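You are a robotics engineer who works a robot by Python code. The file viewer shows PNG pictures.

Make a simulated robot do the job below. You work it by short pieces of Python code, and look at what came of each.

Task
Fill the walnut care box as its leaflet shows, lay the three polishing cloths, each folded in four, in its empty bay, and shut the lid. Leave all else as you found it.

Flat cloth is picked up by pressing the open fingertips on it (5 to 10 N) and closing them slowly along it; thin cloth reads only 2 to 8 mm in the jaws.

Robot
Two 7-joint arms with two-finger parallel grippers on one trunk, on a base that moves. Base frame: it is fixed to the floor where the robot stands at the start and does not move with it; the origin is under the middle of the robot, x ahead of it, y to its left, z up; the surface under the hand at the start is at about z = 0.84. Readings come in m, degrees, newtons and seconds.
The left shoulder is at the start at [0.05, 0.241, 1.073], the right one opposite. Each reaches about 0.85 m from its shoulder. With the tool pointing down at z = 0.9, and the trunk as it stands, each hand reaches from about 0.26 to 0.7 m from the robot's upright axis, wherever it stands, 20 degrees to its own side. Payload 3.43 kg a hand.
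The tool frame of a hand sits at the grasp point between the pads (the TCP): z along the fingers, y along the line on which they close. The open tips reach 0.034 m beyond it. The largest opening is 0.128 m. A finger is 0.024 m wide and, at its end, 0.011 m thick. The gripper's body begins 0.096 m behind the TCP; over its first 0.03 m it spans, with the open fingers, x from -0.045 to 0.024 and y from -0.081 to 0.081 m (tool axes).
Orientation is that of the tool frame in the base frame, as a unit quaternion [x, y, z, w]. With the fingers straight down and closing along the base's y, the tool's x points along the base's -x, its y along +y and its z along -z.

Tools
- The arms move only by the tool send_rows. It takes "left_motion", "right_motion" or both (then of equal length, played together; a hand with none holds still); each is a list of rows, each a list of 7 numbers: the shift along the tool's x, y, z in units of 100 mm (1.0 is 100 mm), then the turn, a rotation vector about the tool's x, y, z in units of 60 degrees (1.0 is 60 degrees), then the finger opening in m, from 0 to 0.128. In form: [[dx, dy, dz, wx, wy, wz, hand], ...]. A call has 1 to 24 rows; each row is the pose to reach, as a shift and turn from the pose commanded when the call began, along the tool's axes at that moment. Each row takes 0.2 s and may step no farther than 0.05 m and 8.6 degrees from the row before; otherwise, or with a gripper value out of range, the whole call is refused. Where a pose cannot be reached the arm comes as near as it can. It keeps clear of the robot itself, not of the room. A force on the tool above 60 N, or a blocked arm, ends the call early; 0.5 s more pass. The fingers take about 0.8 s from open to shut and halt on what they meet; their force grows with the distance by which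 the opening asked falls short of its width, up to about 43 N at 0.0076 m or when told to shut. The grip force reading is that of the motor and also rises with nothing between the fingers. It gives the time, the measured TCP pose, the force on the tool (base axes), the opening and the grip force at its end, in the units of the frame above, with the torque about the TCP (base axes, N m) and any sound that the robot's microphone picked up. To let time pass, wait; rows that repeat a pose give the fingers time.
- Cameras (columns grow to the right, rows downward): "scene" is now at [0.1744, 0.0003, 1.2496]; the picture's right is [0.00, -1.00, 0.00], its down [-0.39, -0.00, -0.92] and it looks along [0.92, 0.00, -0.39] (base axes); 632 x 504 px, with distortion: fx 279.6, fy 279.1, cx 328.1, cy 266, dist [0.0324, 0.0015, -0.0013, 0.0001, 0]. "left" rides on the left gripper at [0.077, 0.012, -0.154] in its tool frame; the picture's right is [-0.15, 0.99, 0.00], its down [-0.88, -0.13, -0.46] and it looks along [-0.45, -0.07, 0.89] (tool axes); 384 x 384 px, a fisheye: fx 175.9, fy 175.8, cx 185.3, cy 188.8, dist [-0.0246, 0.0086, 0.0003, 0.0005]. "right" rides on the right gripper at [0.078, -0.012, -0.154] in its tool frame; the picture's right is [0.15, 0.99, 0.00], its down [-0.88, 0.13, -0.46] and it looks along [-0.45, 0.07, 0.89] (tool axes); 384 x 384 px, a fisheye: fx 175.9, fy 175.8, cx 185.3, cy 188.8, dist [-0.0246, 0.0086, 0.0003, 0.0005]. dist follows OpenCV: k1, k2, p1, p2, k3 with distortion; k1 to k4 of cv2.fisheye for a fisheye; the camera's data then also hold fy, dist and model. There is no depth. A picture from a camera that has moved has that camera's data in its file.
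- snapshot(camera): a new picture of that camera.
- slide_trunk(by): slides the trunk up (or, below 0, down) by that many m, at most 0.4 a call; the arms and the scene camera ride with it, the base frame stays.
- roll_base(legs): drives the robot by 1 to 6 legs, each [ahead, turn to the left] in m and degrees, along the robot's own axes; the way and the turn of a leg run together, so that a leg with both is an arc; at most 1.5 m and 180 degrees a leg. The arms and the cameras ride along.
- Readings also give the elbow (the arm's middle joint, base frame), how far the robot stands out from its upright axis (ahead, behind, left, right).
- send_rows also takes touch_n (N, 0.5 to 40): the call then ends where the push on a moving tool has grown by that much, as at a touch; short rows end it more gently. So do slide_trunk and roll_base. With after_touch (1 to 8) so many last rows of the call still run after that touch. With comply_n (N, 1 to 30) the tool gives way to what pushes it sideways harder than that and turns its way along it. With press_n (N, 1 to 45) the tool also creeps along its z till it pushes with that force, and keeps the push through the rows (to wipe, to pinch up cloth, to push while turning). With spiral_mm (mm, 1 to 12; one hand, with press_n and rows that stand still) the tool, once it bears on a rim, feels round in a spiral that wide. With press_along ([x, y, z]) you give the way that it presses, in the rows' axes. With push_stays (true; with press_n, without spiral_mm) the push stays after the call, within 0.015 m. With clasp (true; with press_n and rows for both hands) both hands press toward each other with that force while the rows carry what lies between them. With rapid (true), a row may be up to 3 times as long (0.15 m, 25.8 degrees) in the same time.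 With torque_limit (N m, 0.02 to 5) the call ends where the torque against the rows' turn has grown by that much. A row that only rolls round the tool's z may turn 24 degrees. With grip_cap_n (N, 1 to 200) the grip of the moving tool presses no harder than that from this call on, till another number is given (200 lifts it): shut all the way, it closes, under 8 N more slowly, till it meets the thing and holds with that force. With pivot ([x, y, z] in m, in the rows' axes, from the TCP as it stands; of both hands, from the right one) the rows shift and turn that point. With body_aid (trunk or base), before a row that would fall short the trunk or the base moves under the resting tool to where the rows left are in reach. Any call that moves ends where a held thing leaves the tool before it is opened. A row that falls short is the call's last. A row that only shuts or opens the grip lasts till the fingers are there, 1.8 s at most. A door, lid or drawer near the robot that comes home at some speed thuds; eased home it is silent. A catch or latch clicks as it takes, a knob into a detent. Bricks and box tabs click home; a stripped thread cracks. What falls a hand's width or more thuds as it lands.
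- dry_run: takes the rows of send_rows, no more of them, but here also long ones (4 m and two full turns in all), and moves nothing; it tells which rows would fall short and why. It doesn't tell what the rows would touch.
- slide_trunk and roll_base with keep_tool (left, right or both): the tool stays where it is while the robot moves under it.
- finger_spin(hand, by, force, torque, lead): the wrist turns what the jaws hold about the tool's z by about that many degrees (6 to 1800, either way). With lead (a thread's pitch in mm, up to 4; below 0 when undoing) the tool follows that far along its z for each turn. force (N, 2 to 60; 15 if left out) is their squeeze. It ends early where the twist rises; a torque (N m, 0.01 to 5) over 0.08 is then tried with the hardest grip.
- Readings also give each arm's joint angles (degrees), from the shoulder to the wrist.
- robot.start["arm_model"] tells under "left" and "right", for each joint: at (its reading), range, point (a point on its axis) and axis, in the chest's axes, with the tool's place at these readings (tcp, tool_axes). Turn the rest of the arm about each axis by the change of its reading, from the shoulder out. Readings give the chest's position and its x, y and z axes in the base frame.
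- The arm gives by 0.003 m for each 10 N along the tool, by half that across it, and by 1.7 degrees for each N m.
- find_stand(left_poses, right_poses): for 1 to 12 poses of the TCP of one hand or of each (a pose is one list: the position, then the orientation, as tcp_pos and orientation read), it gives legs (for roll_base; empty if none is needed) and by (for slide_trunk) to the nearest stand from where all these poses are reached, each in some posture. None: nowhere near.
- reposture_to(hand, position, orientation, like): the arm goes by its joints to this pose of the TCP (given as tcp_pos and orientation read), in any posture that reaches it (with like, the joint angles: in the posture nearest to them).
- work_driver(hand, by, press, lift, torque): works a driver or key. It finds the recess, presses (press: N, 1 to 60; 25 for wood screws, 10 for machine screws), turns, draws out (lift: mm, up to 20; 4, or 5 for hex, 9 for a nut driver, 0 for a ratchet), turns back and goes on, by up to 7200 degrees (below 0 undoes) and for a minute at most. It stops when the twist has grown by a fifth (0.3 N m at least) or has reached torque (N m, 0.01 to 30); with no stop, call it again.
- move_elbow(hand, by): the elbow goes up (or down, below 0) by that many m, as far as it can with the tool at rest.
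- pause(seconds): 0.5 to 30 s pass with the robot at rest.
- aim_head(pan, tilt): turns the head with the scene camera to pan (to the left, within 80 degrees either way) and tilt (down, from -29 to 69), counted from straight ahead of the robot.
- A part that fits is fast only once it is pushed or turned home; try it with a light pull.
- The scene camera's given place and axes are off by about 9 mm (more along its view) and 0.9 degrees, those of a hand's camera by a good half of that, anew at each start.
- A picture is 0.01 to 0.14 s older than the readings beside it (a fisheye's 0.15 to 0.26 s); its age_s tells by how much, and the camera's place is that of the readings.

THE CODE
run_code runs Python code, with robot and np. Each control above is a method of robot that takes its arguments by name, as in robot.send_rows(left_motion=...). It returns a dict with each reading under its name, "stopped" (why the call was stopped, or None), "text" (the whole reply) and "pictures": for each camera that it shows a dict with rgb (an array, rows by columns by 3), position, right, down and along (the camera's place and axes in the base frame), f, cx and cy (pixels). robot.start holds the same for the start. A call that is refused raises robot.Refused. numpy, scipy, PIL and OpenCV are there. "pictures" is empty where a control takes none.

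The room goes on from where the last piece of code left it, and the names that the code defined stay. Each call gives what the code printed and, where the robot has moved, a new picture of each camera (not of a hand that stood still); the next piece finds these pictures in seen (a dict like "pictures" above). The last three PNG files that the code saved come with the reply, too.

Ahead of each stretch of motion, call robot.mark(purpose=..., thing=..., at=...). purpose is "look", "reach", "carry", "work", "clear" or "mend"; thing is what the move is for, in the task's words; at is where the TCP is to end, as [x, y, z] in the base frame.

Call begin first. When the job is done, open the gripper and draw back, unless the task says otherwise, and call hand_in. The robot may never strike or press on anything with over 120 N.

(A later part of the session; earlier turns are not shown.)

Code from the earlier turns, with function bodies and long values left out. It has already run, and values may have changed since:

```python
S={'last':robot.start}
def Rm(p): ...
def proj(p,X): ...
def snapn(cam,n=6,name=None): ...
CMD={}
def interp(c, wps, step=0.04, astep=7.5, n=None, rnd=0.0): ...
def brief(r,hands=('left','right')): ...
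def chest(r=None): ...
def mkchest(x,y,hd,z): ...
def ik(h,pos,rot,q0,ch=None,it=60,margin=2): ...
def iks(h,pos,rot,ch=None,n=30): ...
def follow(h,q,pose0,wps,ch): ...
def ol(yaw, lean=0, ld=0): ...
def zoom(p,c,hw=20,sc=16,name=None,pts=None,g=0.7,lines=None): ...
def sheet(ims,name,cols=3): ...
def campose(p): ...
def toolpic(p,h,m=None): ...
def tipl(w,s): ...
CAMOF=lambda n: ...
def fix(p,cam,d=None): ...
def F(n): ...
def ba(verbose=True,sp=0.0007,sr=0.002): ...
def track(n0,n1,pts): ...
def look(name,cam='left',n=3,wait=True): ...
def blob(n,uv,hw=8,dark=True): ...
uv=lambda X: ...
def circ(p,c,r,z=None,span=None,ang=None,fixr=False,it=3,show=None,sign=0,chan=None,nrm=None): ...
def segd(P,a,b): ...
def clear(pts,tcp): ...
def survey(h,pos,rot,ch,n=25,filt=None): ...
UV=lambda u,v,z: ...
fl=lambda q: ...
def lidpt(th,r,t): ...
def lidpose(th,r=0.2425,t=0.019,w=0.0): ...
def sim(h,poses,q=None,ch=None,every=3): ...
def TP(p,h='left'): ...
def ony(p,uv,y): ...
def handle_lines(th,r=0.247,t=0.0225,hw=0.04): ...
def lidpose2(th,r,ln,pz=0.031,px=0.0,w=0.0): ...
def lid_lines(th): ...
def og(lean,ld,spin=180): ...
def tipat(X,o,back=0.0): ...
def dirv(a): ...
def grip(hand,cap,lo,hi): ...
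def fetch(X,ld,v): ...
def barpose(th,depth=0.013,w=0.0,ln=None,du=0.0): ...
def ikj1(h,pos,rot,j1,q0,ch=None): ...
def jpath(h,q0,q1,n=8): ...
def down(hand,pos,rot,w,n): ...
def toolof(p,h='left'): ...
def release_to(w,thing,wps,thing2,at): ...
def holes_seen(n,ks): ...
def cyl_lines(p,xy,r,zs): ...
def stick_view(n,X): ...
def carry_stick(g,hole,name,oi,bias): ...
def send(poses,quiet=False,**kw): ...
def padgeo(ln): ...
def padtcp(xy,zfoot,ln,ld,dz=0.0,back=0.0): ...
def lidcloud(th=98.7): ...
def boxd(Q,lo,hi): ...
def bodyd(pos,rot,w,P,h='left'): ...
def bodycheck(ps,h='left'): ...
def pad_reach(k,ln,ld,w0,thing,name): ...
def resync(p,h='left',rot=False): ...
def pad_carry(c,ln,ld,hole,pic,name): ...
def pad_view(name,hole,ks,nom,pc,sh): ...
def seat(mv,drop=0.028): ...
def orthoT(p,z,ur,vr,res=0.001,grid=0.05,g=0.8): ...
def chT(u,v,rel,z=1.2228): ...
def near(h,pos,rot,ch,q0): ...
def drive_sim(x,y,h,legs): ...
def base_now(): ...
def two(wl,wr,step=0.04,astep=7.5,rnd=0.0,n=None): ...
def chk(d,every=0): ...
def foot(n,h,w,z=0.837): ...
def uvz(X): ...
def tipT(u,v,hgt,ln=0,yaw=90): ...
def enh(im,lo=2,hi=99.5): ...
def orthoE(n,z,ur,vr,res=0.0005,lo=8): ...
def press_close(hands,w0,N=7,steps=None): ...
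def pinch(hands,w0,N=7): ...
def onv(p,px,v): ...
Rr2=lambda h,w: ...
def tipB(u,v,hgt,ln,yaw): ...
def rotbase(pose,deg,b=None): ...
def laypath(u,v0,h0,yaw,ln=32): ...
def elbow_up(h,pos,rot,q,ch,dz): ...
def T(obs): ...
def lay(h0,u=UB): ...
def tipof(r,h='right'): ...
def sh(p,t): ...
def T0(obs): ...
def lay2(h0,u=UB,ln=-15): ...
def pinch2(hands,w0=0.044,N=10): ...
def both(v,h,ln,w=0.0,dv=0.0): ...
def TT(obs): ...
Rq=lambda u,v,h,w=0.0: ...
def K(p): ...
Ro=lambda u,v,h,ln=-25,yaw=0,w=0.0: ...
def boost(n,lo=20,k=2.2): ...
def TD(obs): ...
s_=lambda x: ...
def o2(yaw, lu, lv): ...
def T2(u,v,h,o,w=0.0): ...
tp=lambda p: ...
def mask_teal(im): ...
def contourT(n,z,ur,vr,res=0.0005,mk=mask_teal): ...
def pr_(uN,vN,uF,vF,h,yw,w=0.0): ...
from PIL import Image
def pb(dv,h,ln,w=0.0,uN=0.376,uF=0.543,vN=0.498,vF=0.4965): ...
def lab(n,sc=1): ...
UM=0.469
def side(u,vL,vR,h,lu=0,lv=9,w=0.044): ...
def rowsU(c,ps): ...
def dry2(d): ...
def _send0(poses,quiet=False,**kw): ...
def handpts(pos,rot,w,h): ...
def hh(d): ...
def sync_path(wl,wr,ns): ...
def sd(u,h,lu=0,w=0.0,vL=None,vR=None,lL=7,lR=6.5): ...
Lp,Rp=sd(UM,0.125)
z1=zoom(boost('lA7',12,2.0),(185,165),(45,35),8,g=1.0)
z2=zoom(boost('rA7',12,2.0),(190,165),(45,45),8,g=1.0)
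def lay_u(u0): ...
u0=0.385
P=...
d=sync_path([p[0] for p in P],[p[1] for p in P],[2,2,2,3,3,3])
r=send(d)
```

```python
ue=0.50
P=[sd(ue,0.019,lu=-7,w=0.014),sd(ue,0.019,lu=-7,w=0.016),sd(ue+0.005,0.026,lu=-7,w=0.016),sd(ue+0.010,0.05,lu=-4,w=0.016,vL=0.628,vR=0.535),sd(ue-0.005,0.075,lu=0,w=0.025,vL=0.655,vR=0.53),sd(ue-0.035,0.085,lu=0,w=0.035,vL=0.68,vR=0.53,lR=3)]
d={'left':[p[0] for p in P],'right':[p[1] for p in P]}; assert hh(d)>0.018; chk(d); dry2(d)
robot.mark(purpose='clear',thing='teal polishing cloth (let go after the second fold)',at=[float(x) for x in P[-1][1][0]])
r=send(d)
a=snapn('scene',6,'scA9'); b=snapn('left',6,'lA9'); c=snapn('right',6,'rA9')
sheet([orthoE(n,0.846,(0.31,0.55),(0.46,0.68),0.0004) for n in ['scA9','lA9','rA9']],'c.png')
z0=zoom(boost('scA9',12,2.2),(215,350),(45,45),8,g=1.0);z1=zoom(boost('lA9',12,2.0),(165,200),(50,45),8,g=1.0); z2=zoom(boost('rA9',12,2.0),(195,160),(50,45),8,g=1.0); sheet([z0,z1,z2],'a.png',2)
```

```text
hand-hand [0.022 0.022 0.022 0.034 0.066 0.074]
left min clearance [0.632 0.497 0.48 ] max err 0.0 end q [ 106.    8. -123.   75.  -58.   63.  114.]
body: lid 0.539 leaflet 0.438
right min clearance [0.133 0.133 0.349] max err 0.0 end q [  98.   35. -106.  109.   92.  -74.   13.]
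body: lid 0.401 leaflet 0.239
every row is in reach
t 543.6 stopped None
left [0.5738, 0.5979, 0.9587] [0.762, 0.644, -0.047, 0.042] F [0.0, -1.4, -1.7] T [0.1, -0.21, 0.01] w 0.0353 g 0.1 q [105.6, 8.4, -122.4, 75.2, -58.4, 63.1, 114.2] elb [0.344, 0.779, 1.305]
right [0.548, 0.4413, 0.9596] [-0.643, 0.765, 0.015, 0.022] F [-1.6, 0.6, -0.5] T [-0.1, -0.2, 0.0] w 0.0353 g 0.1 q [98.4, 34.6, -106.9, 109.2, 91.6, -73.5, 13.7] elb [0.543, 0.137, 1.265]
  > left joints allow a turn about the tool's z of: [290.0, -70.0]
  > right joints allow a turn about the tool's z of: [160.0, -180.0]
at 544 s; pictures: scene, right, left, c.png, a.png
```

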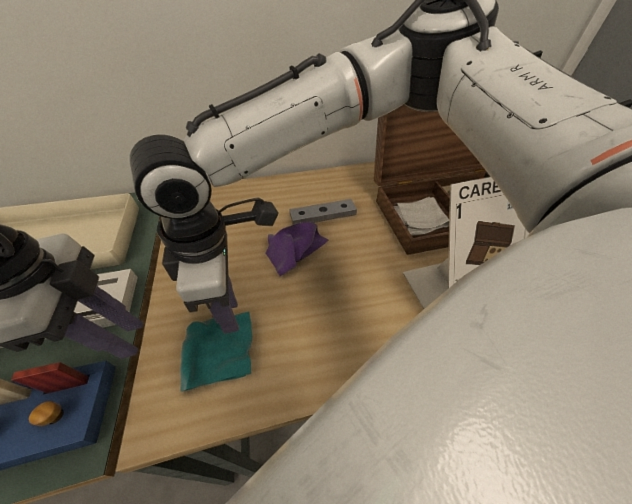

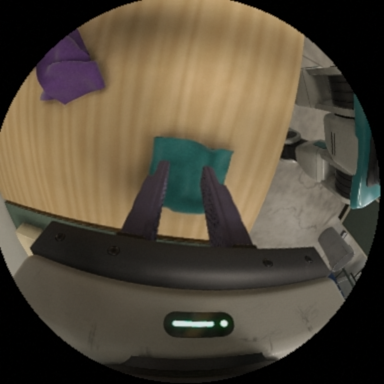

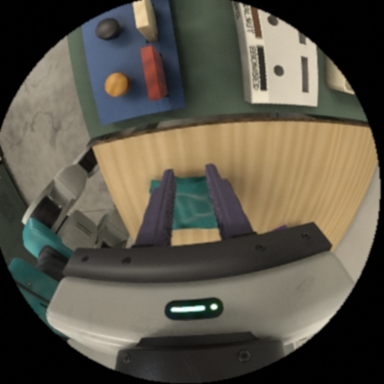

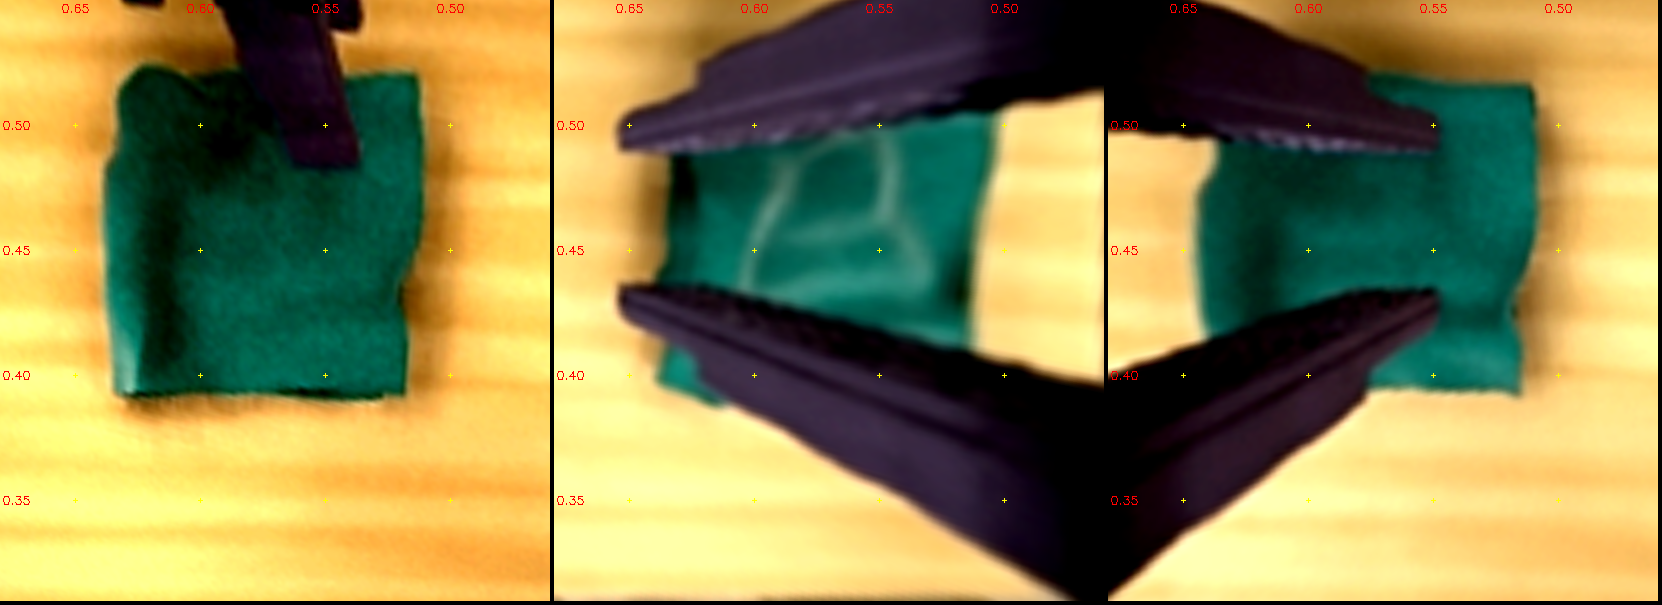

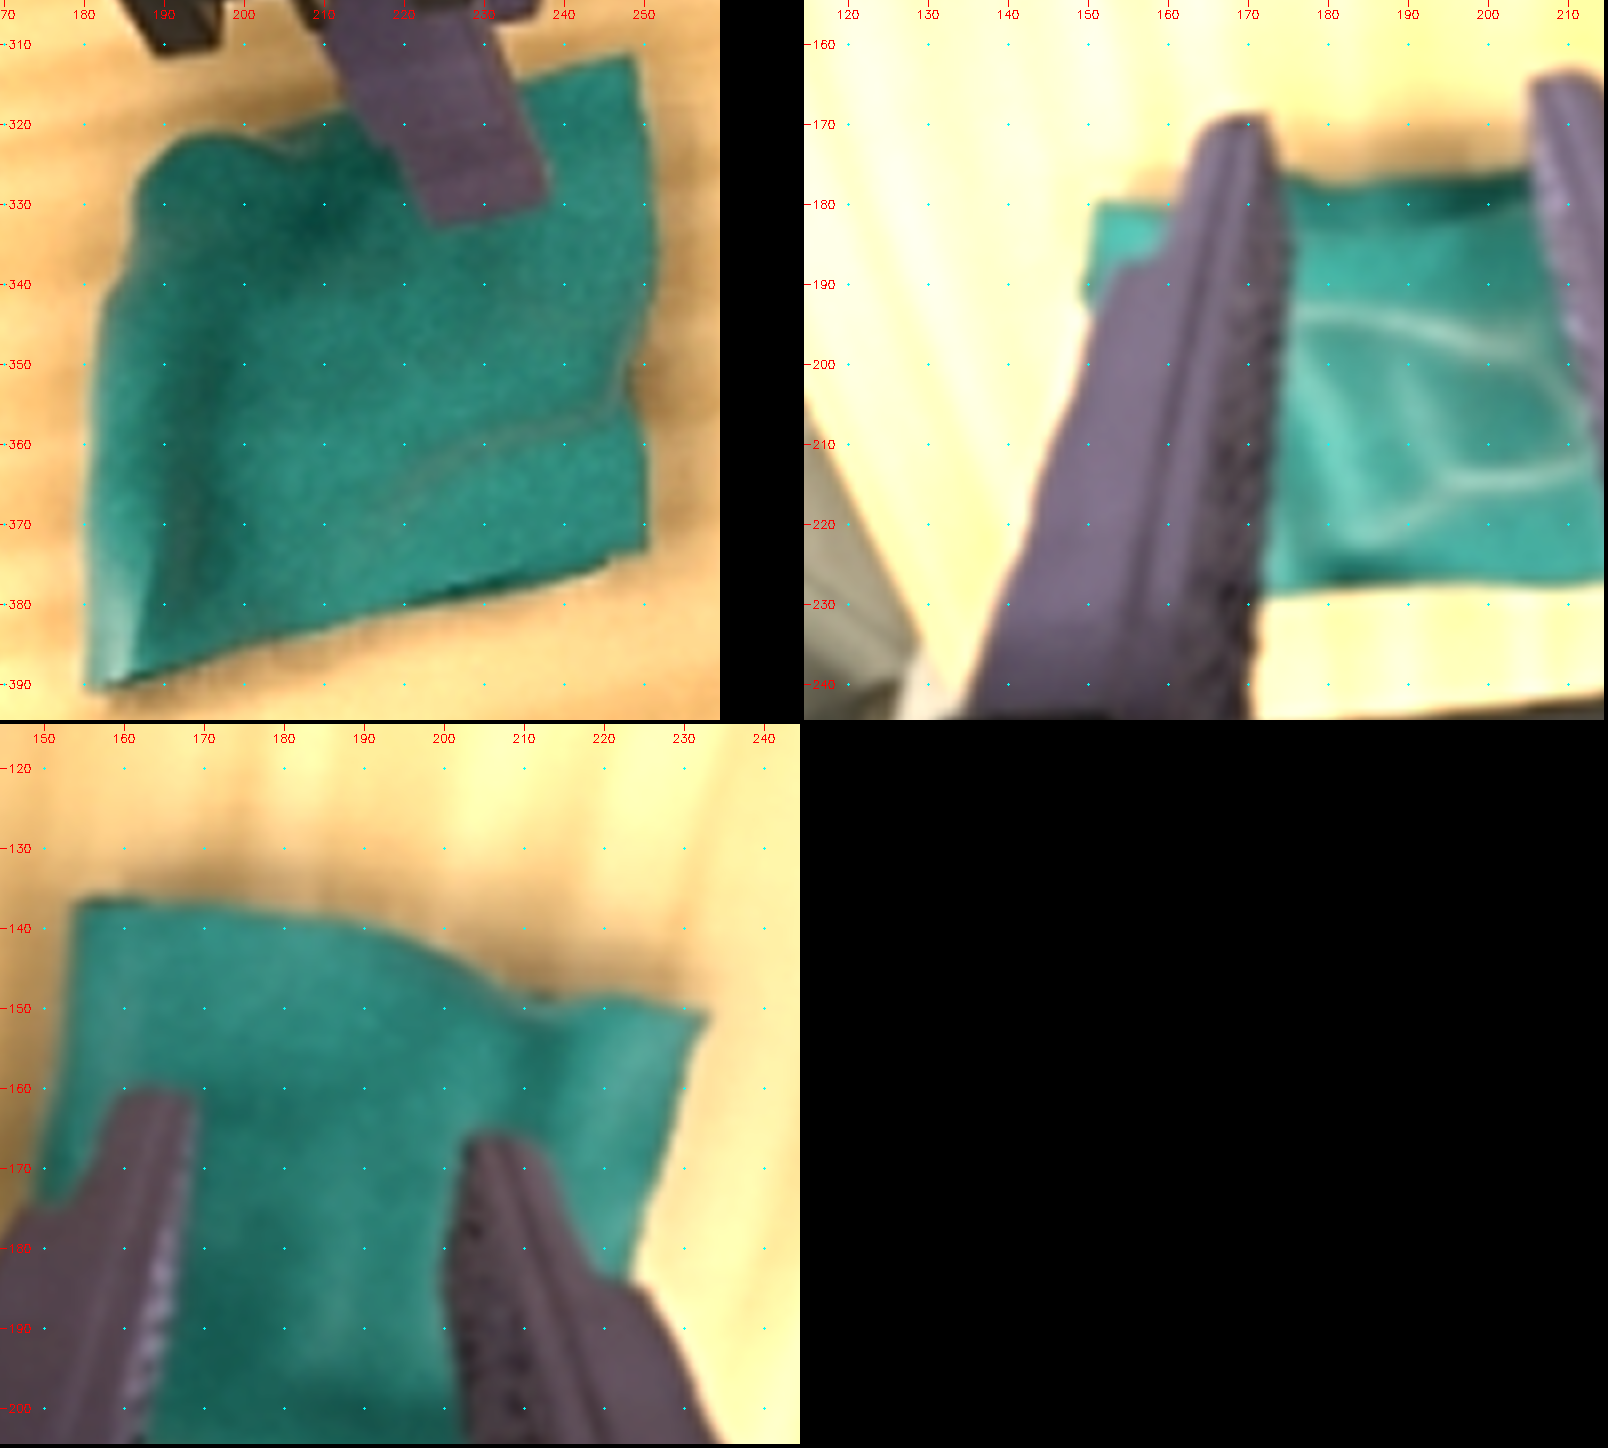

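```python
UP,VP=0.418,0.563
wr=[T2(0.43,0.555,0.05,o2(90,0,0),0.044),T2(UP,VP,0.03,o2(90,0,0),0.044),T2(UP,VP,0.014,o2(90,0,0),0.044)]
ps=interp(CMD['right'],wr,step=0.025,rnd=0.4)
hh({'left':[tuple(CMD['left'])]*len(ps),'right':ps}); chk({'right':ps})
robot.mark(purpose='reach',thing='teal polishing cloth (folded in four, by its open ends)',at=[float(x) for x in wr[-1][0]])
r=send({'right':ps},quiet=True)
c=snapn('right',6,'rA10')
r=pinch2(['right'],w0=0.044,N=10); brief(r,['right'])
a=snapn('scene',6,'scA11'); b=snapn('left',6,'lA11'); c=snapn('right',6,'rA11')
sheet([orthoE(n,0.846,(0.33,0.55),(0.46,0.68),0.0005) for n in ['rA10','scA11','lA11','rA11']],'c.png',4)
```

```text
hand-hand [0.06  0.047 0.044 0.045]
right min clearance [0.18  0.182 0.38 ] max err 0.0 end q [  91.   22. -111.  104.   86.  -70.   23.]
body: lid 0.475 leaflet 0.268
pinched [('right', 0.8773, 10.5, 0.008, 11.7)] 553.6
t 553.6 stopped None
right [0.5072, 0.4854, 0.8773] [-0.644, 0.765, 0.001, 0.001] F [-2.9, 2.3, 10.5] T [-0.05, -0.3, -0.01] w 0.008 g 11.7 q [89.3, 21.5, -111.3, 102.7, 84.4, -69.1, 22.4] elb [0.55, 0.208, 1.221]
at 554 s; pictures: scene, right, c.png
```

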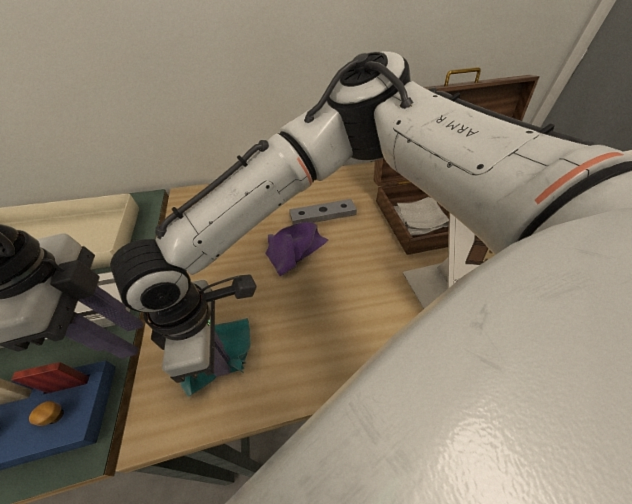

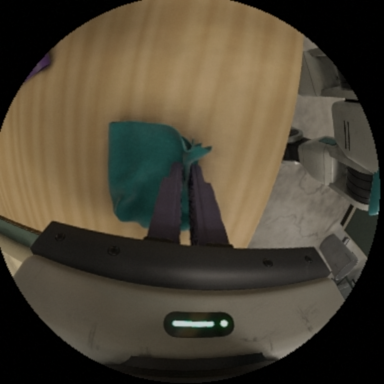

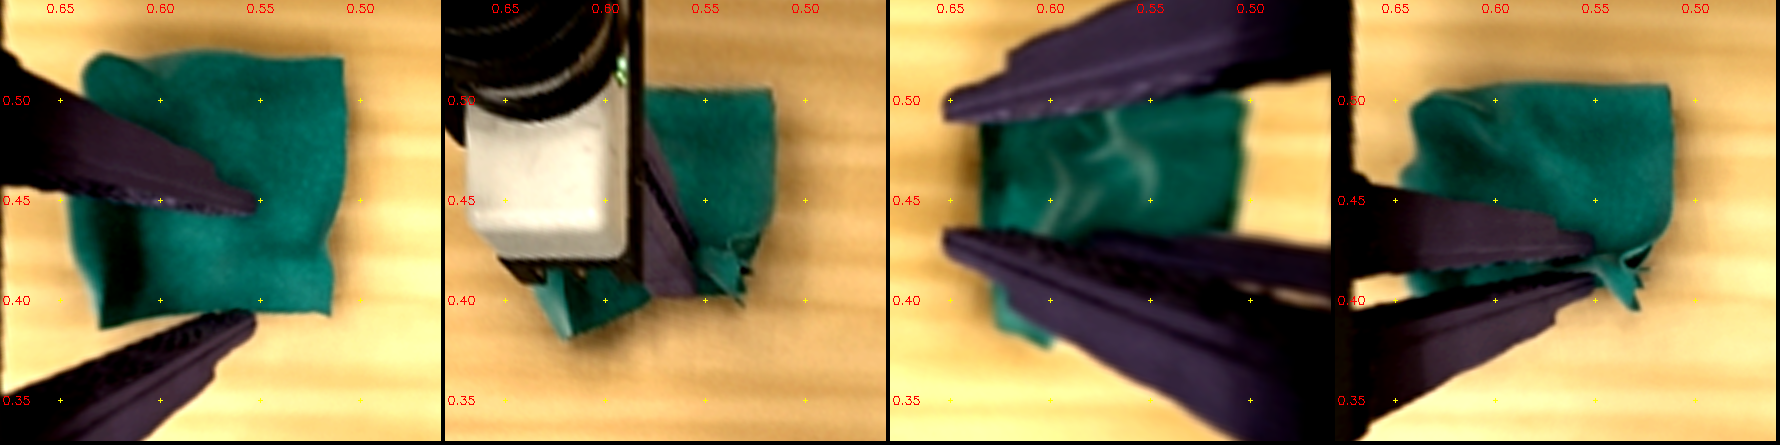

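```python
wr=[T2(0.425,0.563,0.05,o2(90,0,0)),T2(0.45,0.55,0.125,o2(85,0,0)),T2(0.56,0.42,0.165,o2(50,0,0)),T2(0.68,0.22,0.175,o2(12,0,0)),T2(0.70,0.10,0.17,o2(0,0,0)),T2(0.70,0.0,0.155,o2(0,0,0))]
ps=interp(CMD['right'],wr,step=0.04,astep=7,rnd=0.7)
print(len(ps)); hh({'left':[tuple(CMD['left'])]*8,'right':ps[:8]}); sim('right',ps,every=3); bodycheck(ps,'right'); dry2({'right':ps})
```

```text
20
hand-hand [0.039 0.04  0.044 0.063 0.089 0.119 0.138 0.16 ]
0 [0.513 0.483 0.916] [  93.   23. -109.  104.   89.  -72.   21.] 0.0 [0.55 0.2  1.24] [0.189 0.192 0.406]
3 [0.549 0.446 1.006] [ 103.   32. -104.  106.   99.  -81.   22.] 0.0 [0.54 0.15 1.29] [0.198 0.202 0.375]
6 [0.599 0.359 1.03 ] [ 107.   47. -105.  106.  100.  -84.   28.] 0.0 [0.52 0.07 1.29] [0.187 0.189 0.299]
9 [0.646 0.26  1.043] [ 110.   60. -107.  102.  100.  -88.   31.] 0.0 [0.48 0.01 1.28] [0.185 0.181 0.227]
12 [0.689 0.151 1.048] [ 112.   70. -108.   91.   97.  -92.   30.] 0.0 [ 0.45 -0.03  1.27] [0.18  0.173 0.186]
15 [0.707 0.036 1.048] [ 113.   77. -109.   79.   94.  -94.   26.] 0.0 [ 0.42 -0.05  1.26] [0.179 0.165 0.19 ]
18 [ 0.697 -0.08   1.036] [ 113.   83. -110.   65.   91.  -94.   12.] 0.0 [ 0.4  -0.07  1.25] [0.18  0.155 0.194]
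19 [ 0.69  -0.118  1.03 ] [ 113.   84. -110.   59.   91.  -94.    5.] 0.0 [ 0.39 -0.07  1.25] [0.18  0.152 0.193]
min clearance [0.179 0.152 0.186] max err 0.0 end q [ 113.   84. -110.   59.   91.  -94.    5.]
body: lid 0.107 leaflet 0.115
every row is in reach
at 554 s; pictures: scene
```

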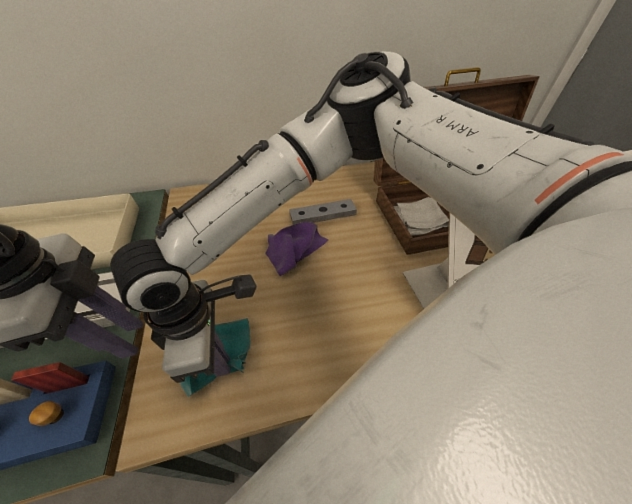

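```python
robot.mark(purpose='carry',thing='teal polishing cloth, folded in four, to the empty bay',at=[float(x) for x in wr[-1][0]])
r=send({'right':ps})
a=snapn('scene',6,'scA12'); c=snapn('right',6,'rA12')
z1=zoom(boost('rA12',12,2.0),(190,150),(70,70),6,g=1.0); z0=zoom(boost('scA12',12,2.0),(420,170),(70,70),6,g=1.0); sheet([z0,z1],'a.png',2)
```

```text
t 558.2 stopped None
right [0.6885, -0.12, 1.0274] [0.085, 0.996, 0.001, 0.0] F [-0.9, 0.6, -2.0] T [-0.15, -0.08, 0.12] w 0.0068 g 5.8 q [107.3, 84.4, -103.6, 59.3, 89.7, -94.0, 4.8] elb [0.392, -0.075, 1.243]
  > right joints allow a turn about the tool's z of: [160.0, -170.0]
at 560 s; pictures: scene, right, a.png
```

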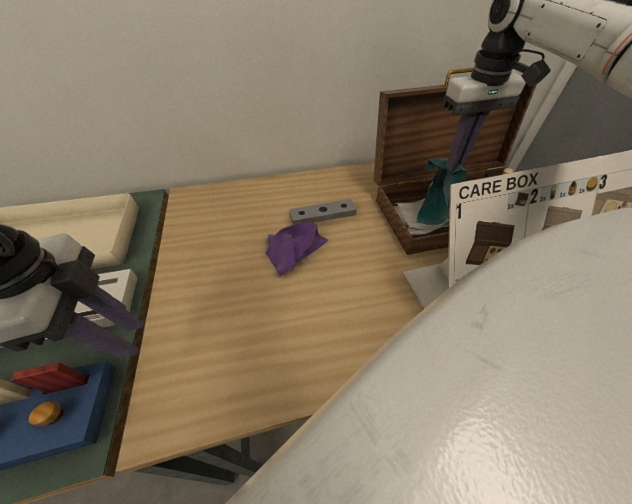

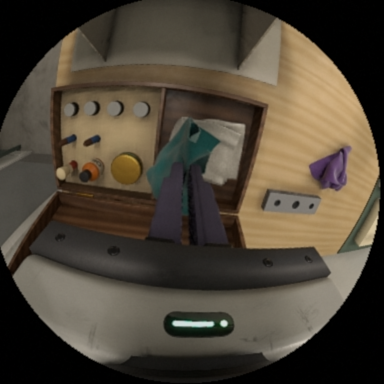

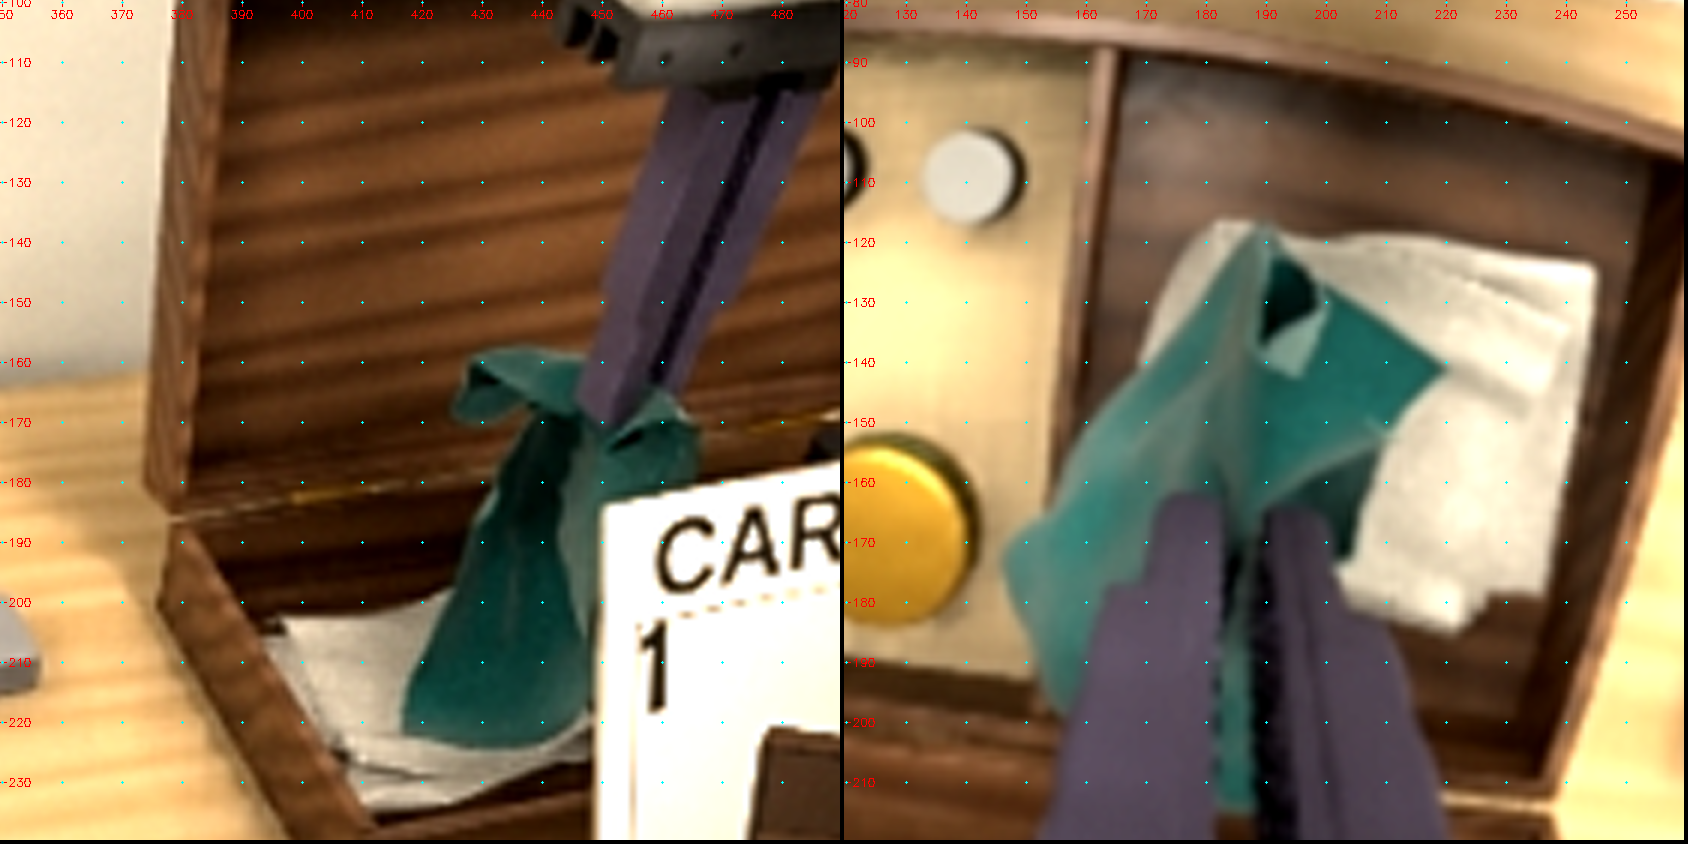

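```python
tipR=uvz(tipof(S['last'])); print(tipR)
sc,rc=F('scA12'),F('rA12')
for a_,b_ in [((417,222),(220,141)),((427,166),(220,141)),((427,166),(195,142)),((451,174),(195,142)),((460,165),(190,117)),((465,170),(190,117)),((417,222),(204,172)),((440,224),(220,141)),((417,222),(211,152))]:
    print(a_,b_,end=' '); TD([(sc,a_),(rc,b_)])
r=robot.pause(seconds=0.5); S['last']=r; print(r['right_width'],r['right_finger_force'])
a=snapn('scene',12,'scA12'); c=snapn('right',12,'rA12'); b=snapn('left',8,'lA12')
z1=zoom(boost('rA12',12,2.5),(188,165),(45,55),10,g=0.9); z0=zoom(boost('scA12',10,3.5),(442,190),(35,42),13,g=0.9); sheet([z0,z1],'a.png',2)
```

```text
[ 0.6989 -0.0022  0.9934]
(417, 222) (220, 141) [0.68  0.062 0.854] [0.0004, 0.0004] dist from grip 0.155
(427, 166) (220, 141) [0.678 0.051 0.998] [0.0293, 0.0293] dist from grip 0.057
(427, 166) (195, 142) [0.69  0.032 0.988] [0.0371, 0.0371] dist from grip 0.036
(451, 174) (195, 142) [0.671 0.011 0.988] [0.0092, 0.0092] dist from grip 0.031
(460, 165) (190, 117) [0.647 0.006 1.021] [0.0173, 0.0173] dist from grip 0.059
(465, 170) (190, 117) [0.643 0.001 1.013] [0.0104, 0.0104] dist from grip 0.059
(417, 222) (204, 172) [0.743 0.038 0.815] [0.0212, 0.0212] dist from grip 0.188
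(440, 224) (220, 141) [0.656 0.041 0.883] [0.0243, 0.0243] dist from grip 0.126
(417, 222) (211, 152) [0.705 0.05  0.834] [0.0056, 0.0056] dist from grip 0.167
0.0068 6.5
at 564 s; pictures: scene, a.png
```

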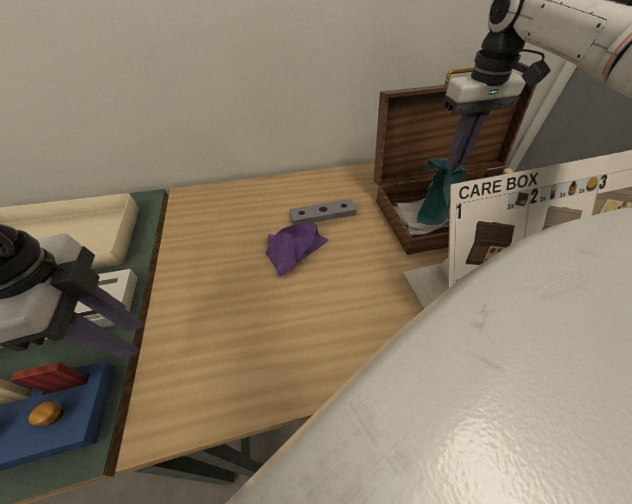

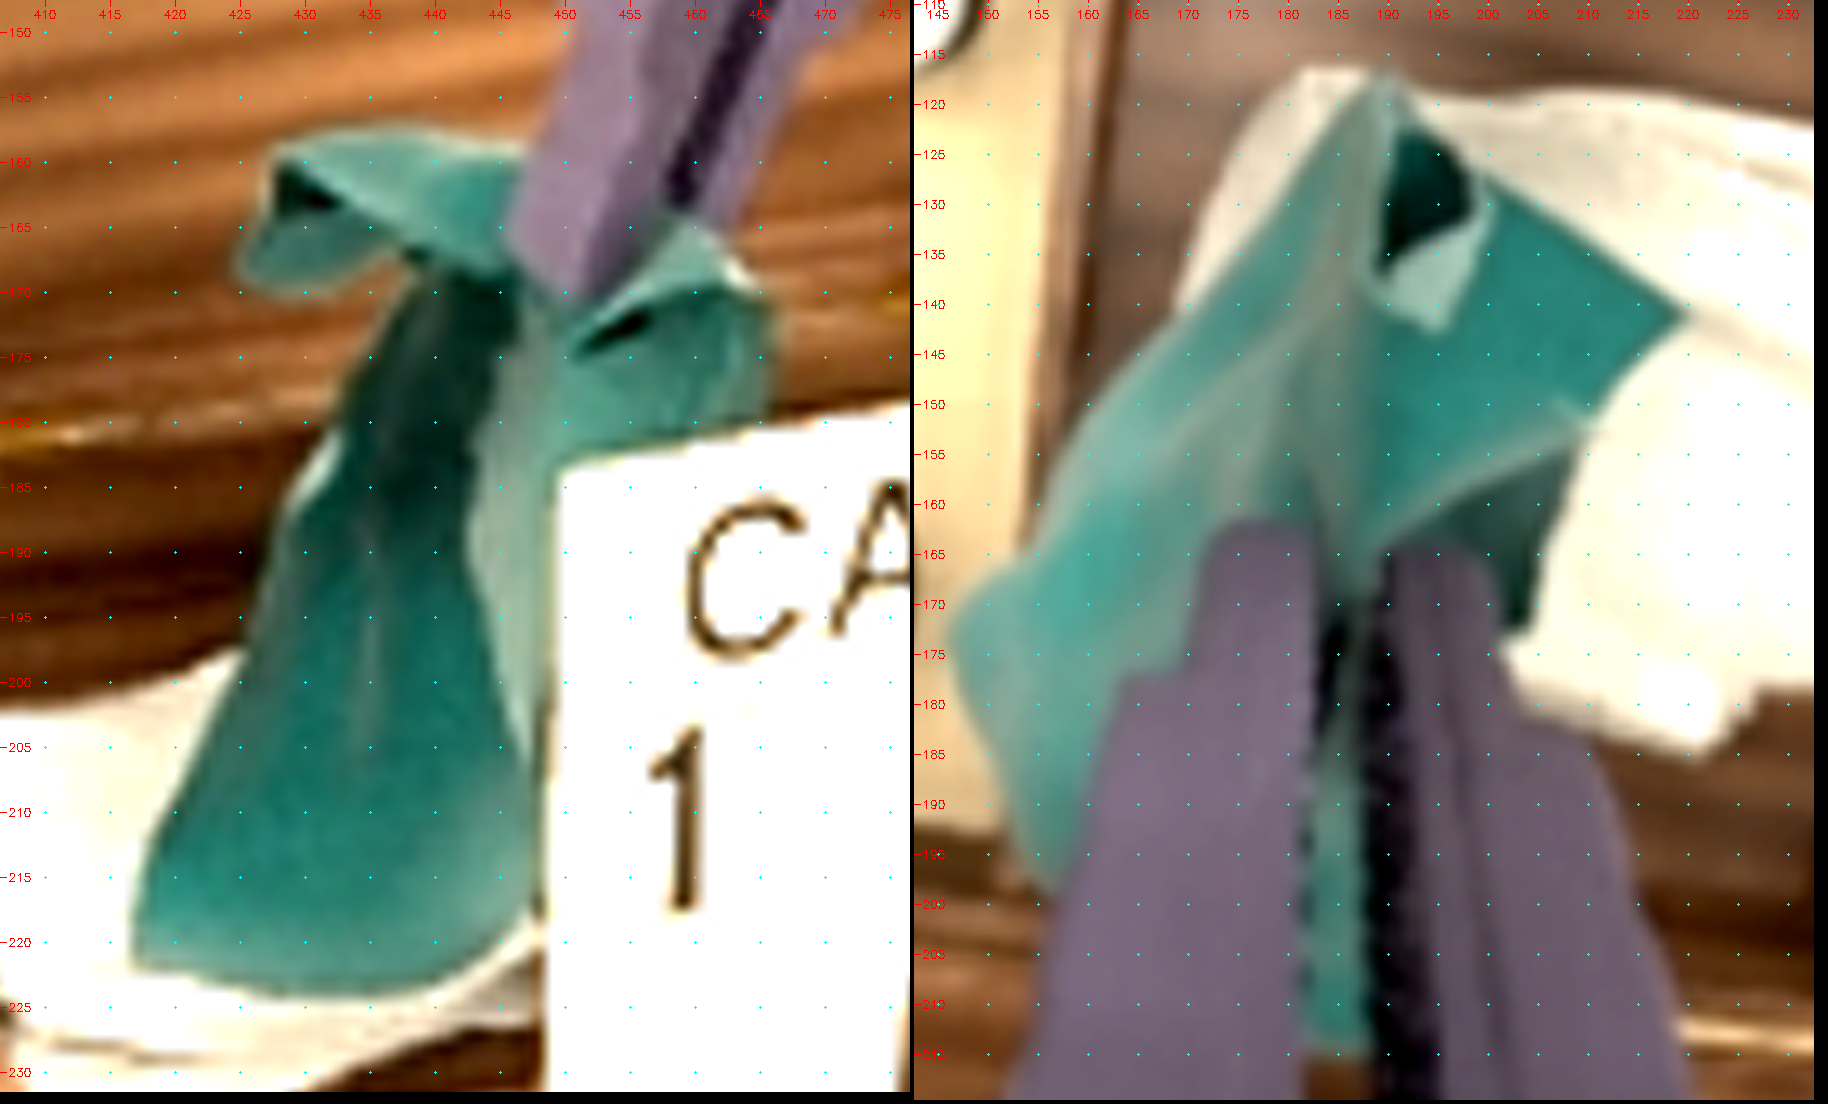

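```python
wr=[T2(0.70,0.02,0.19,o2(0,0,0)),T2(0.695,0.10,0.235,o2(0,0,0)),T2(0.69,0.15,0.245,o2(0,0,0))]
ps=interp(CMD['right'],wr,step=0.03,rnd=0.7); chk({'right':ps})
robot.mark(purpose='mend',thing='teal polishing cloth (a lower ply has dropped)',at=[float(x) for x in wr[-1][0]])
r=send({'right':ps},quiet=True); r=robot.pause(seconds=0.5); S['last']=r; brief(r,['right'])
a=snapn('scene',12,'scA13'); c=snapn('right',12,'rA13'); b=snapn('left',8,'lA13')
tipR=uvz(tipof(S['last'])); pc=proj(a,tipof(S['last'])[None])[0]; print(pc)
z1=zoom(boost('rA13',12,2.5),(188,165),(45,55),10,g=0.9); z0=zoom(boost('scA13',10,3.0),(pc[0]-5,pc[1]+35),(40,55),10,g=0.9); sheet([z0,z1],'a.png',2)
```

```text
right min clearance [0.179 0.159 0.189] max err 0.0 end q [ 114.   75.  -98.   75.   92. -106.   30.]
body: lid 0.114 leaflet 0.131
t 566.7 stopped None
right [0.7039, 0.0297, 1.1169] [0.085, 0.996, 0.001, 0.0] F [-1.5, 0.3, -0.8] T [-0.05, -0.3, -0.02] w 0.0068 g 6.1 q [117.4, 75.3, -102.6, 75.3, 93.1, -105.2, 29.7] elb [0.425, -0.05, 1.273]
[397.1445 143.372 ]
at 568 s; pictures: scene, right, a.png
```

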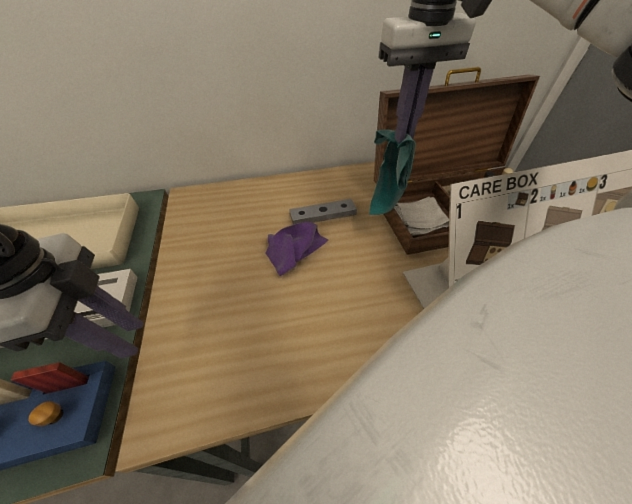

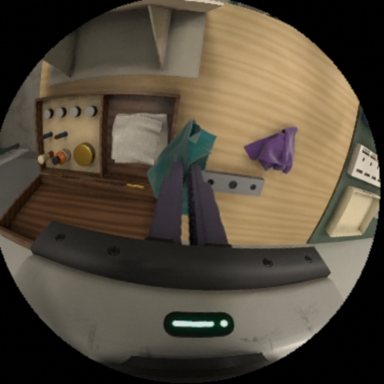

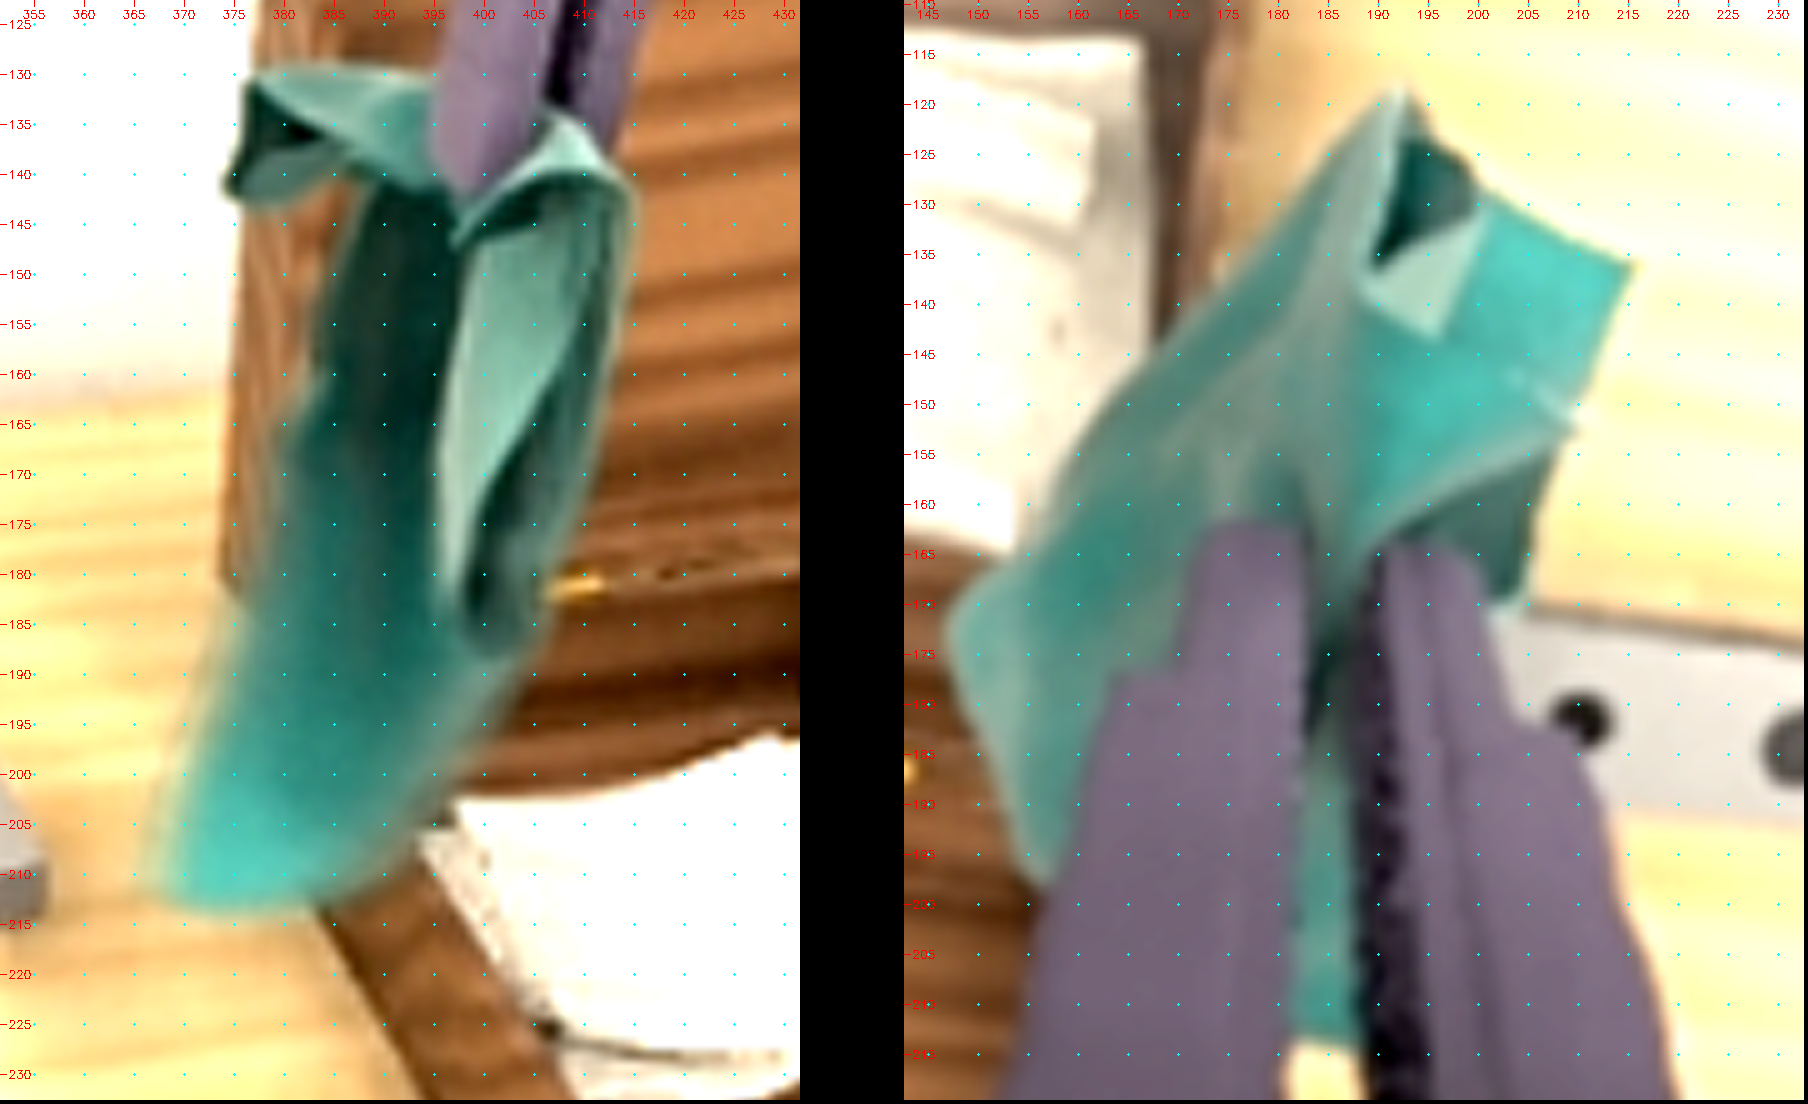

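```python
a=snapn('scene',10,'scA13'); c=snapn('right',10,'rA13'); sc,rc=a,c
z1=zoom(boost('rA13',12,2.5),(188,165),(45,55),10,g=0.9); z0=zoom(boost('scA13',10,3.0),(392,178),(40,55),10,g=0.9); sheet([z0,z1],'a.png',2)
print(tipR)
for a_,b_ in [((368,212),(215,136)),((397,147),(196,143)),((415,142),(192,119)),((407,134),(192,119)),((402,188),(170,142)),((402,188),(180,130)),((402,188),(160,155)),((402,188),(175,150)),((402,188),(185,140)),((405,175),(147,173)),((400,180),(147,173)),((377,131),(205,205))]:
    print(a_,b_,end=' '); TD([(sc,a_),(rc,b_)])
```

```text
[0.6888 0.1479 1.0829]
(368, 212) (215, 136) [0.661 0.202 0.938] [0.0019, 0.0019] dist from grip 0.157
(397, 147) (196, 143) [0.653 0.158 1.092] [0.0073, 0.0073] dist from grip 0.038
(415, 142) (192, 119) [0.624 0.146 1.115] [0.0027, 0.0027] dist from grip 0.072
(407, 134) (192, 119) [0.628 0.153 1.127] [0.0117, 0.0117] dist from grip 0.075
(402, 188) (170, 142) [0.676 0.12  0.98 ] [0.0003, 0.0003] dist from grip 0.107
(402, 188) (180, 130) [0.651 0.134 0.999] [0.0011, 0.0011] dist from grip 0.093
(402, 188) (160, 155) [0.708 0.101 0.957] [0.0011, 0.0011] dist from grip 0.136
(402, 188) (175, 150) [0.684 0.124 0.979] [0.0075, 0.0075] dist from grip 0.107
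(402, 188) (185, 140) [0.661 0.138 0.996] [0.0072, 0.0072] dist from grip 0.091
(405, 175) (147, 173) [0.742 0.081 0.968] [0.0016, 0.0016] dist from grip 0.143
(400, 180) (147, 173) [0.755 0.08  0.945] [0.0022, 0.0022] dist from grip 0.168
(377, 131) (205, 205) [0.722 0.178 1.095] [0.0031, 0.0031] dist from grip 0.046
at 568 s; pictures: a.png
```

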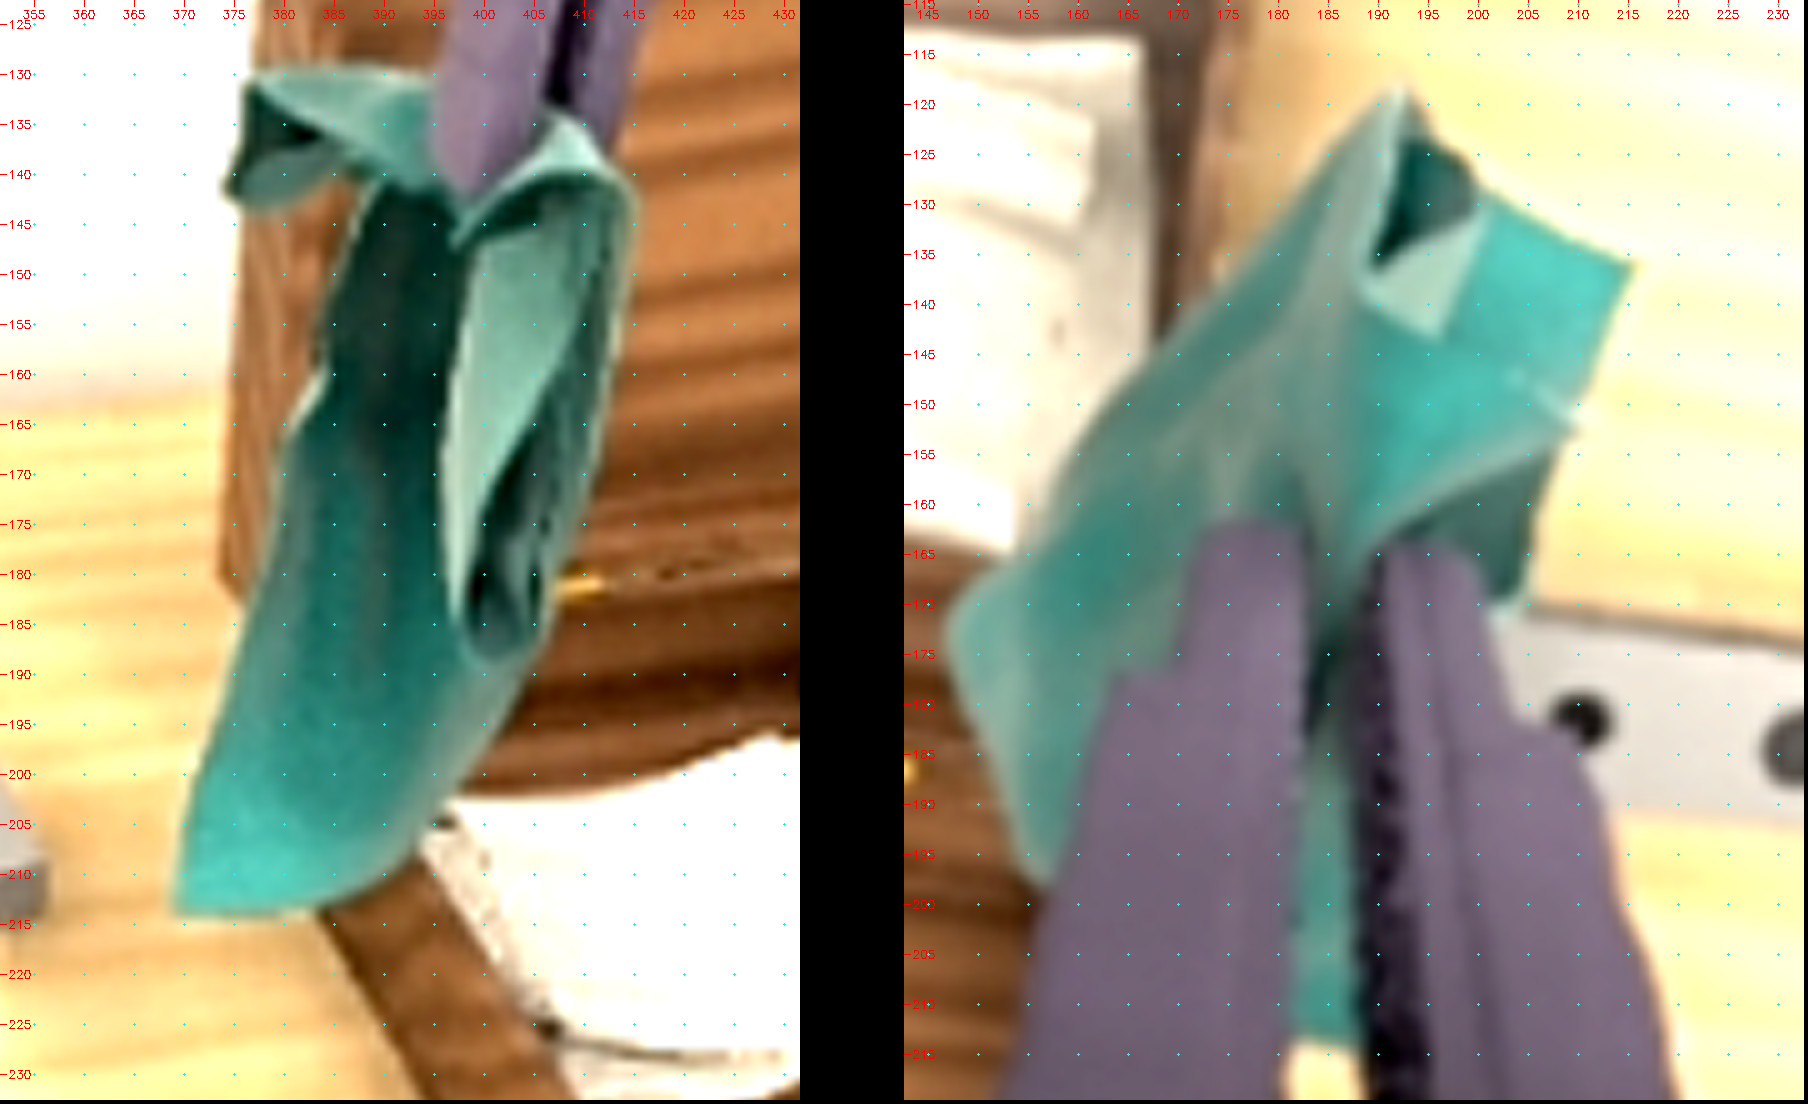

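```python
wr=[T2(0.69,0.085,0.215,o2(12,0,0)),T2(0.69,0.05,0.175,o2(20,0,0)),T2(0.692,0.035,0.15,o2(20,0,0)),T2(0.693,0.0,0.118,o2(20,0,0))]
ps=interp(CMD['right'],wr,step=0.02,rnd=0.6); chk({'right':ps}); dry2({'right':ps})
robot.mark(purpose='carry',thing='teal polishing cloth into the empty bay (lowest ply first)',at=[float(x) for x in wr[-1][0]])
r=send({'right':ps},quiet=True); brief(r,['right'])
a=snapn('scene',10,'scA14'); c=snapn('right',10,'rA14')
z1=zoom(boost('rA14',12,2.0),(200,155),(65,65),7,g=0.9); z0=zoom(boost('scA14',10,3.0),(425,205),(40,45),10,g=0.9); sheet([z0,z1],'a.png',2)
Image.fromarray(orthoT(F('rA14'),0.855,(0.59,0.83),(-0.07,0.14),0.0003)).save('b.png')
```

```text
right min clearance [0.178 0.133 0.185] max err 0.0 end q [ 107.   86. -110.   62.   92.  -88.  -14.]
body: lid 0.106 leaflet 0.095
every row is in reach
t 570.4 stopped None
right [0.6827, -0.1172, 0.9939] [-0.087, 0.996, 0.0, 0.0] F [-2.2, 0.4, -1.2] T [0.04, -0.36, 0.03] w 0.0068 g 6.6 q [104.0, 86.1, -106.0, 62.4, 91.8, -88.6, -13.5] elb [0.385, -0.079, 1.236]
  > right joints allow a turn about the tool's z of: [180.0, -150.0]
at 570 s; pictures: scene, right, a.png, b.png
```

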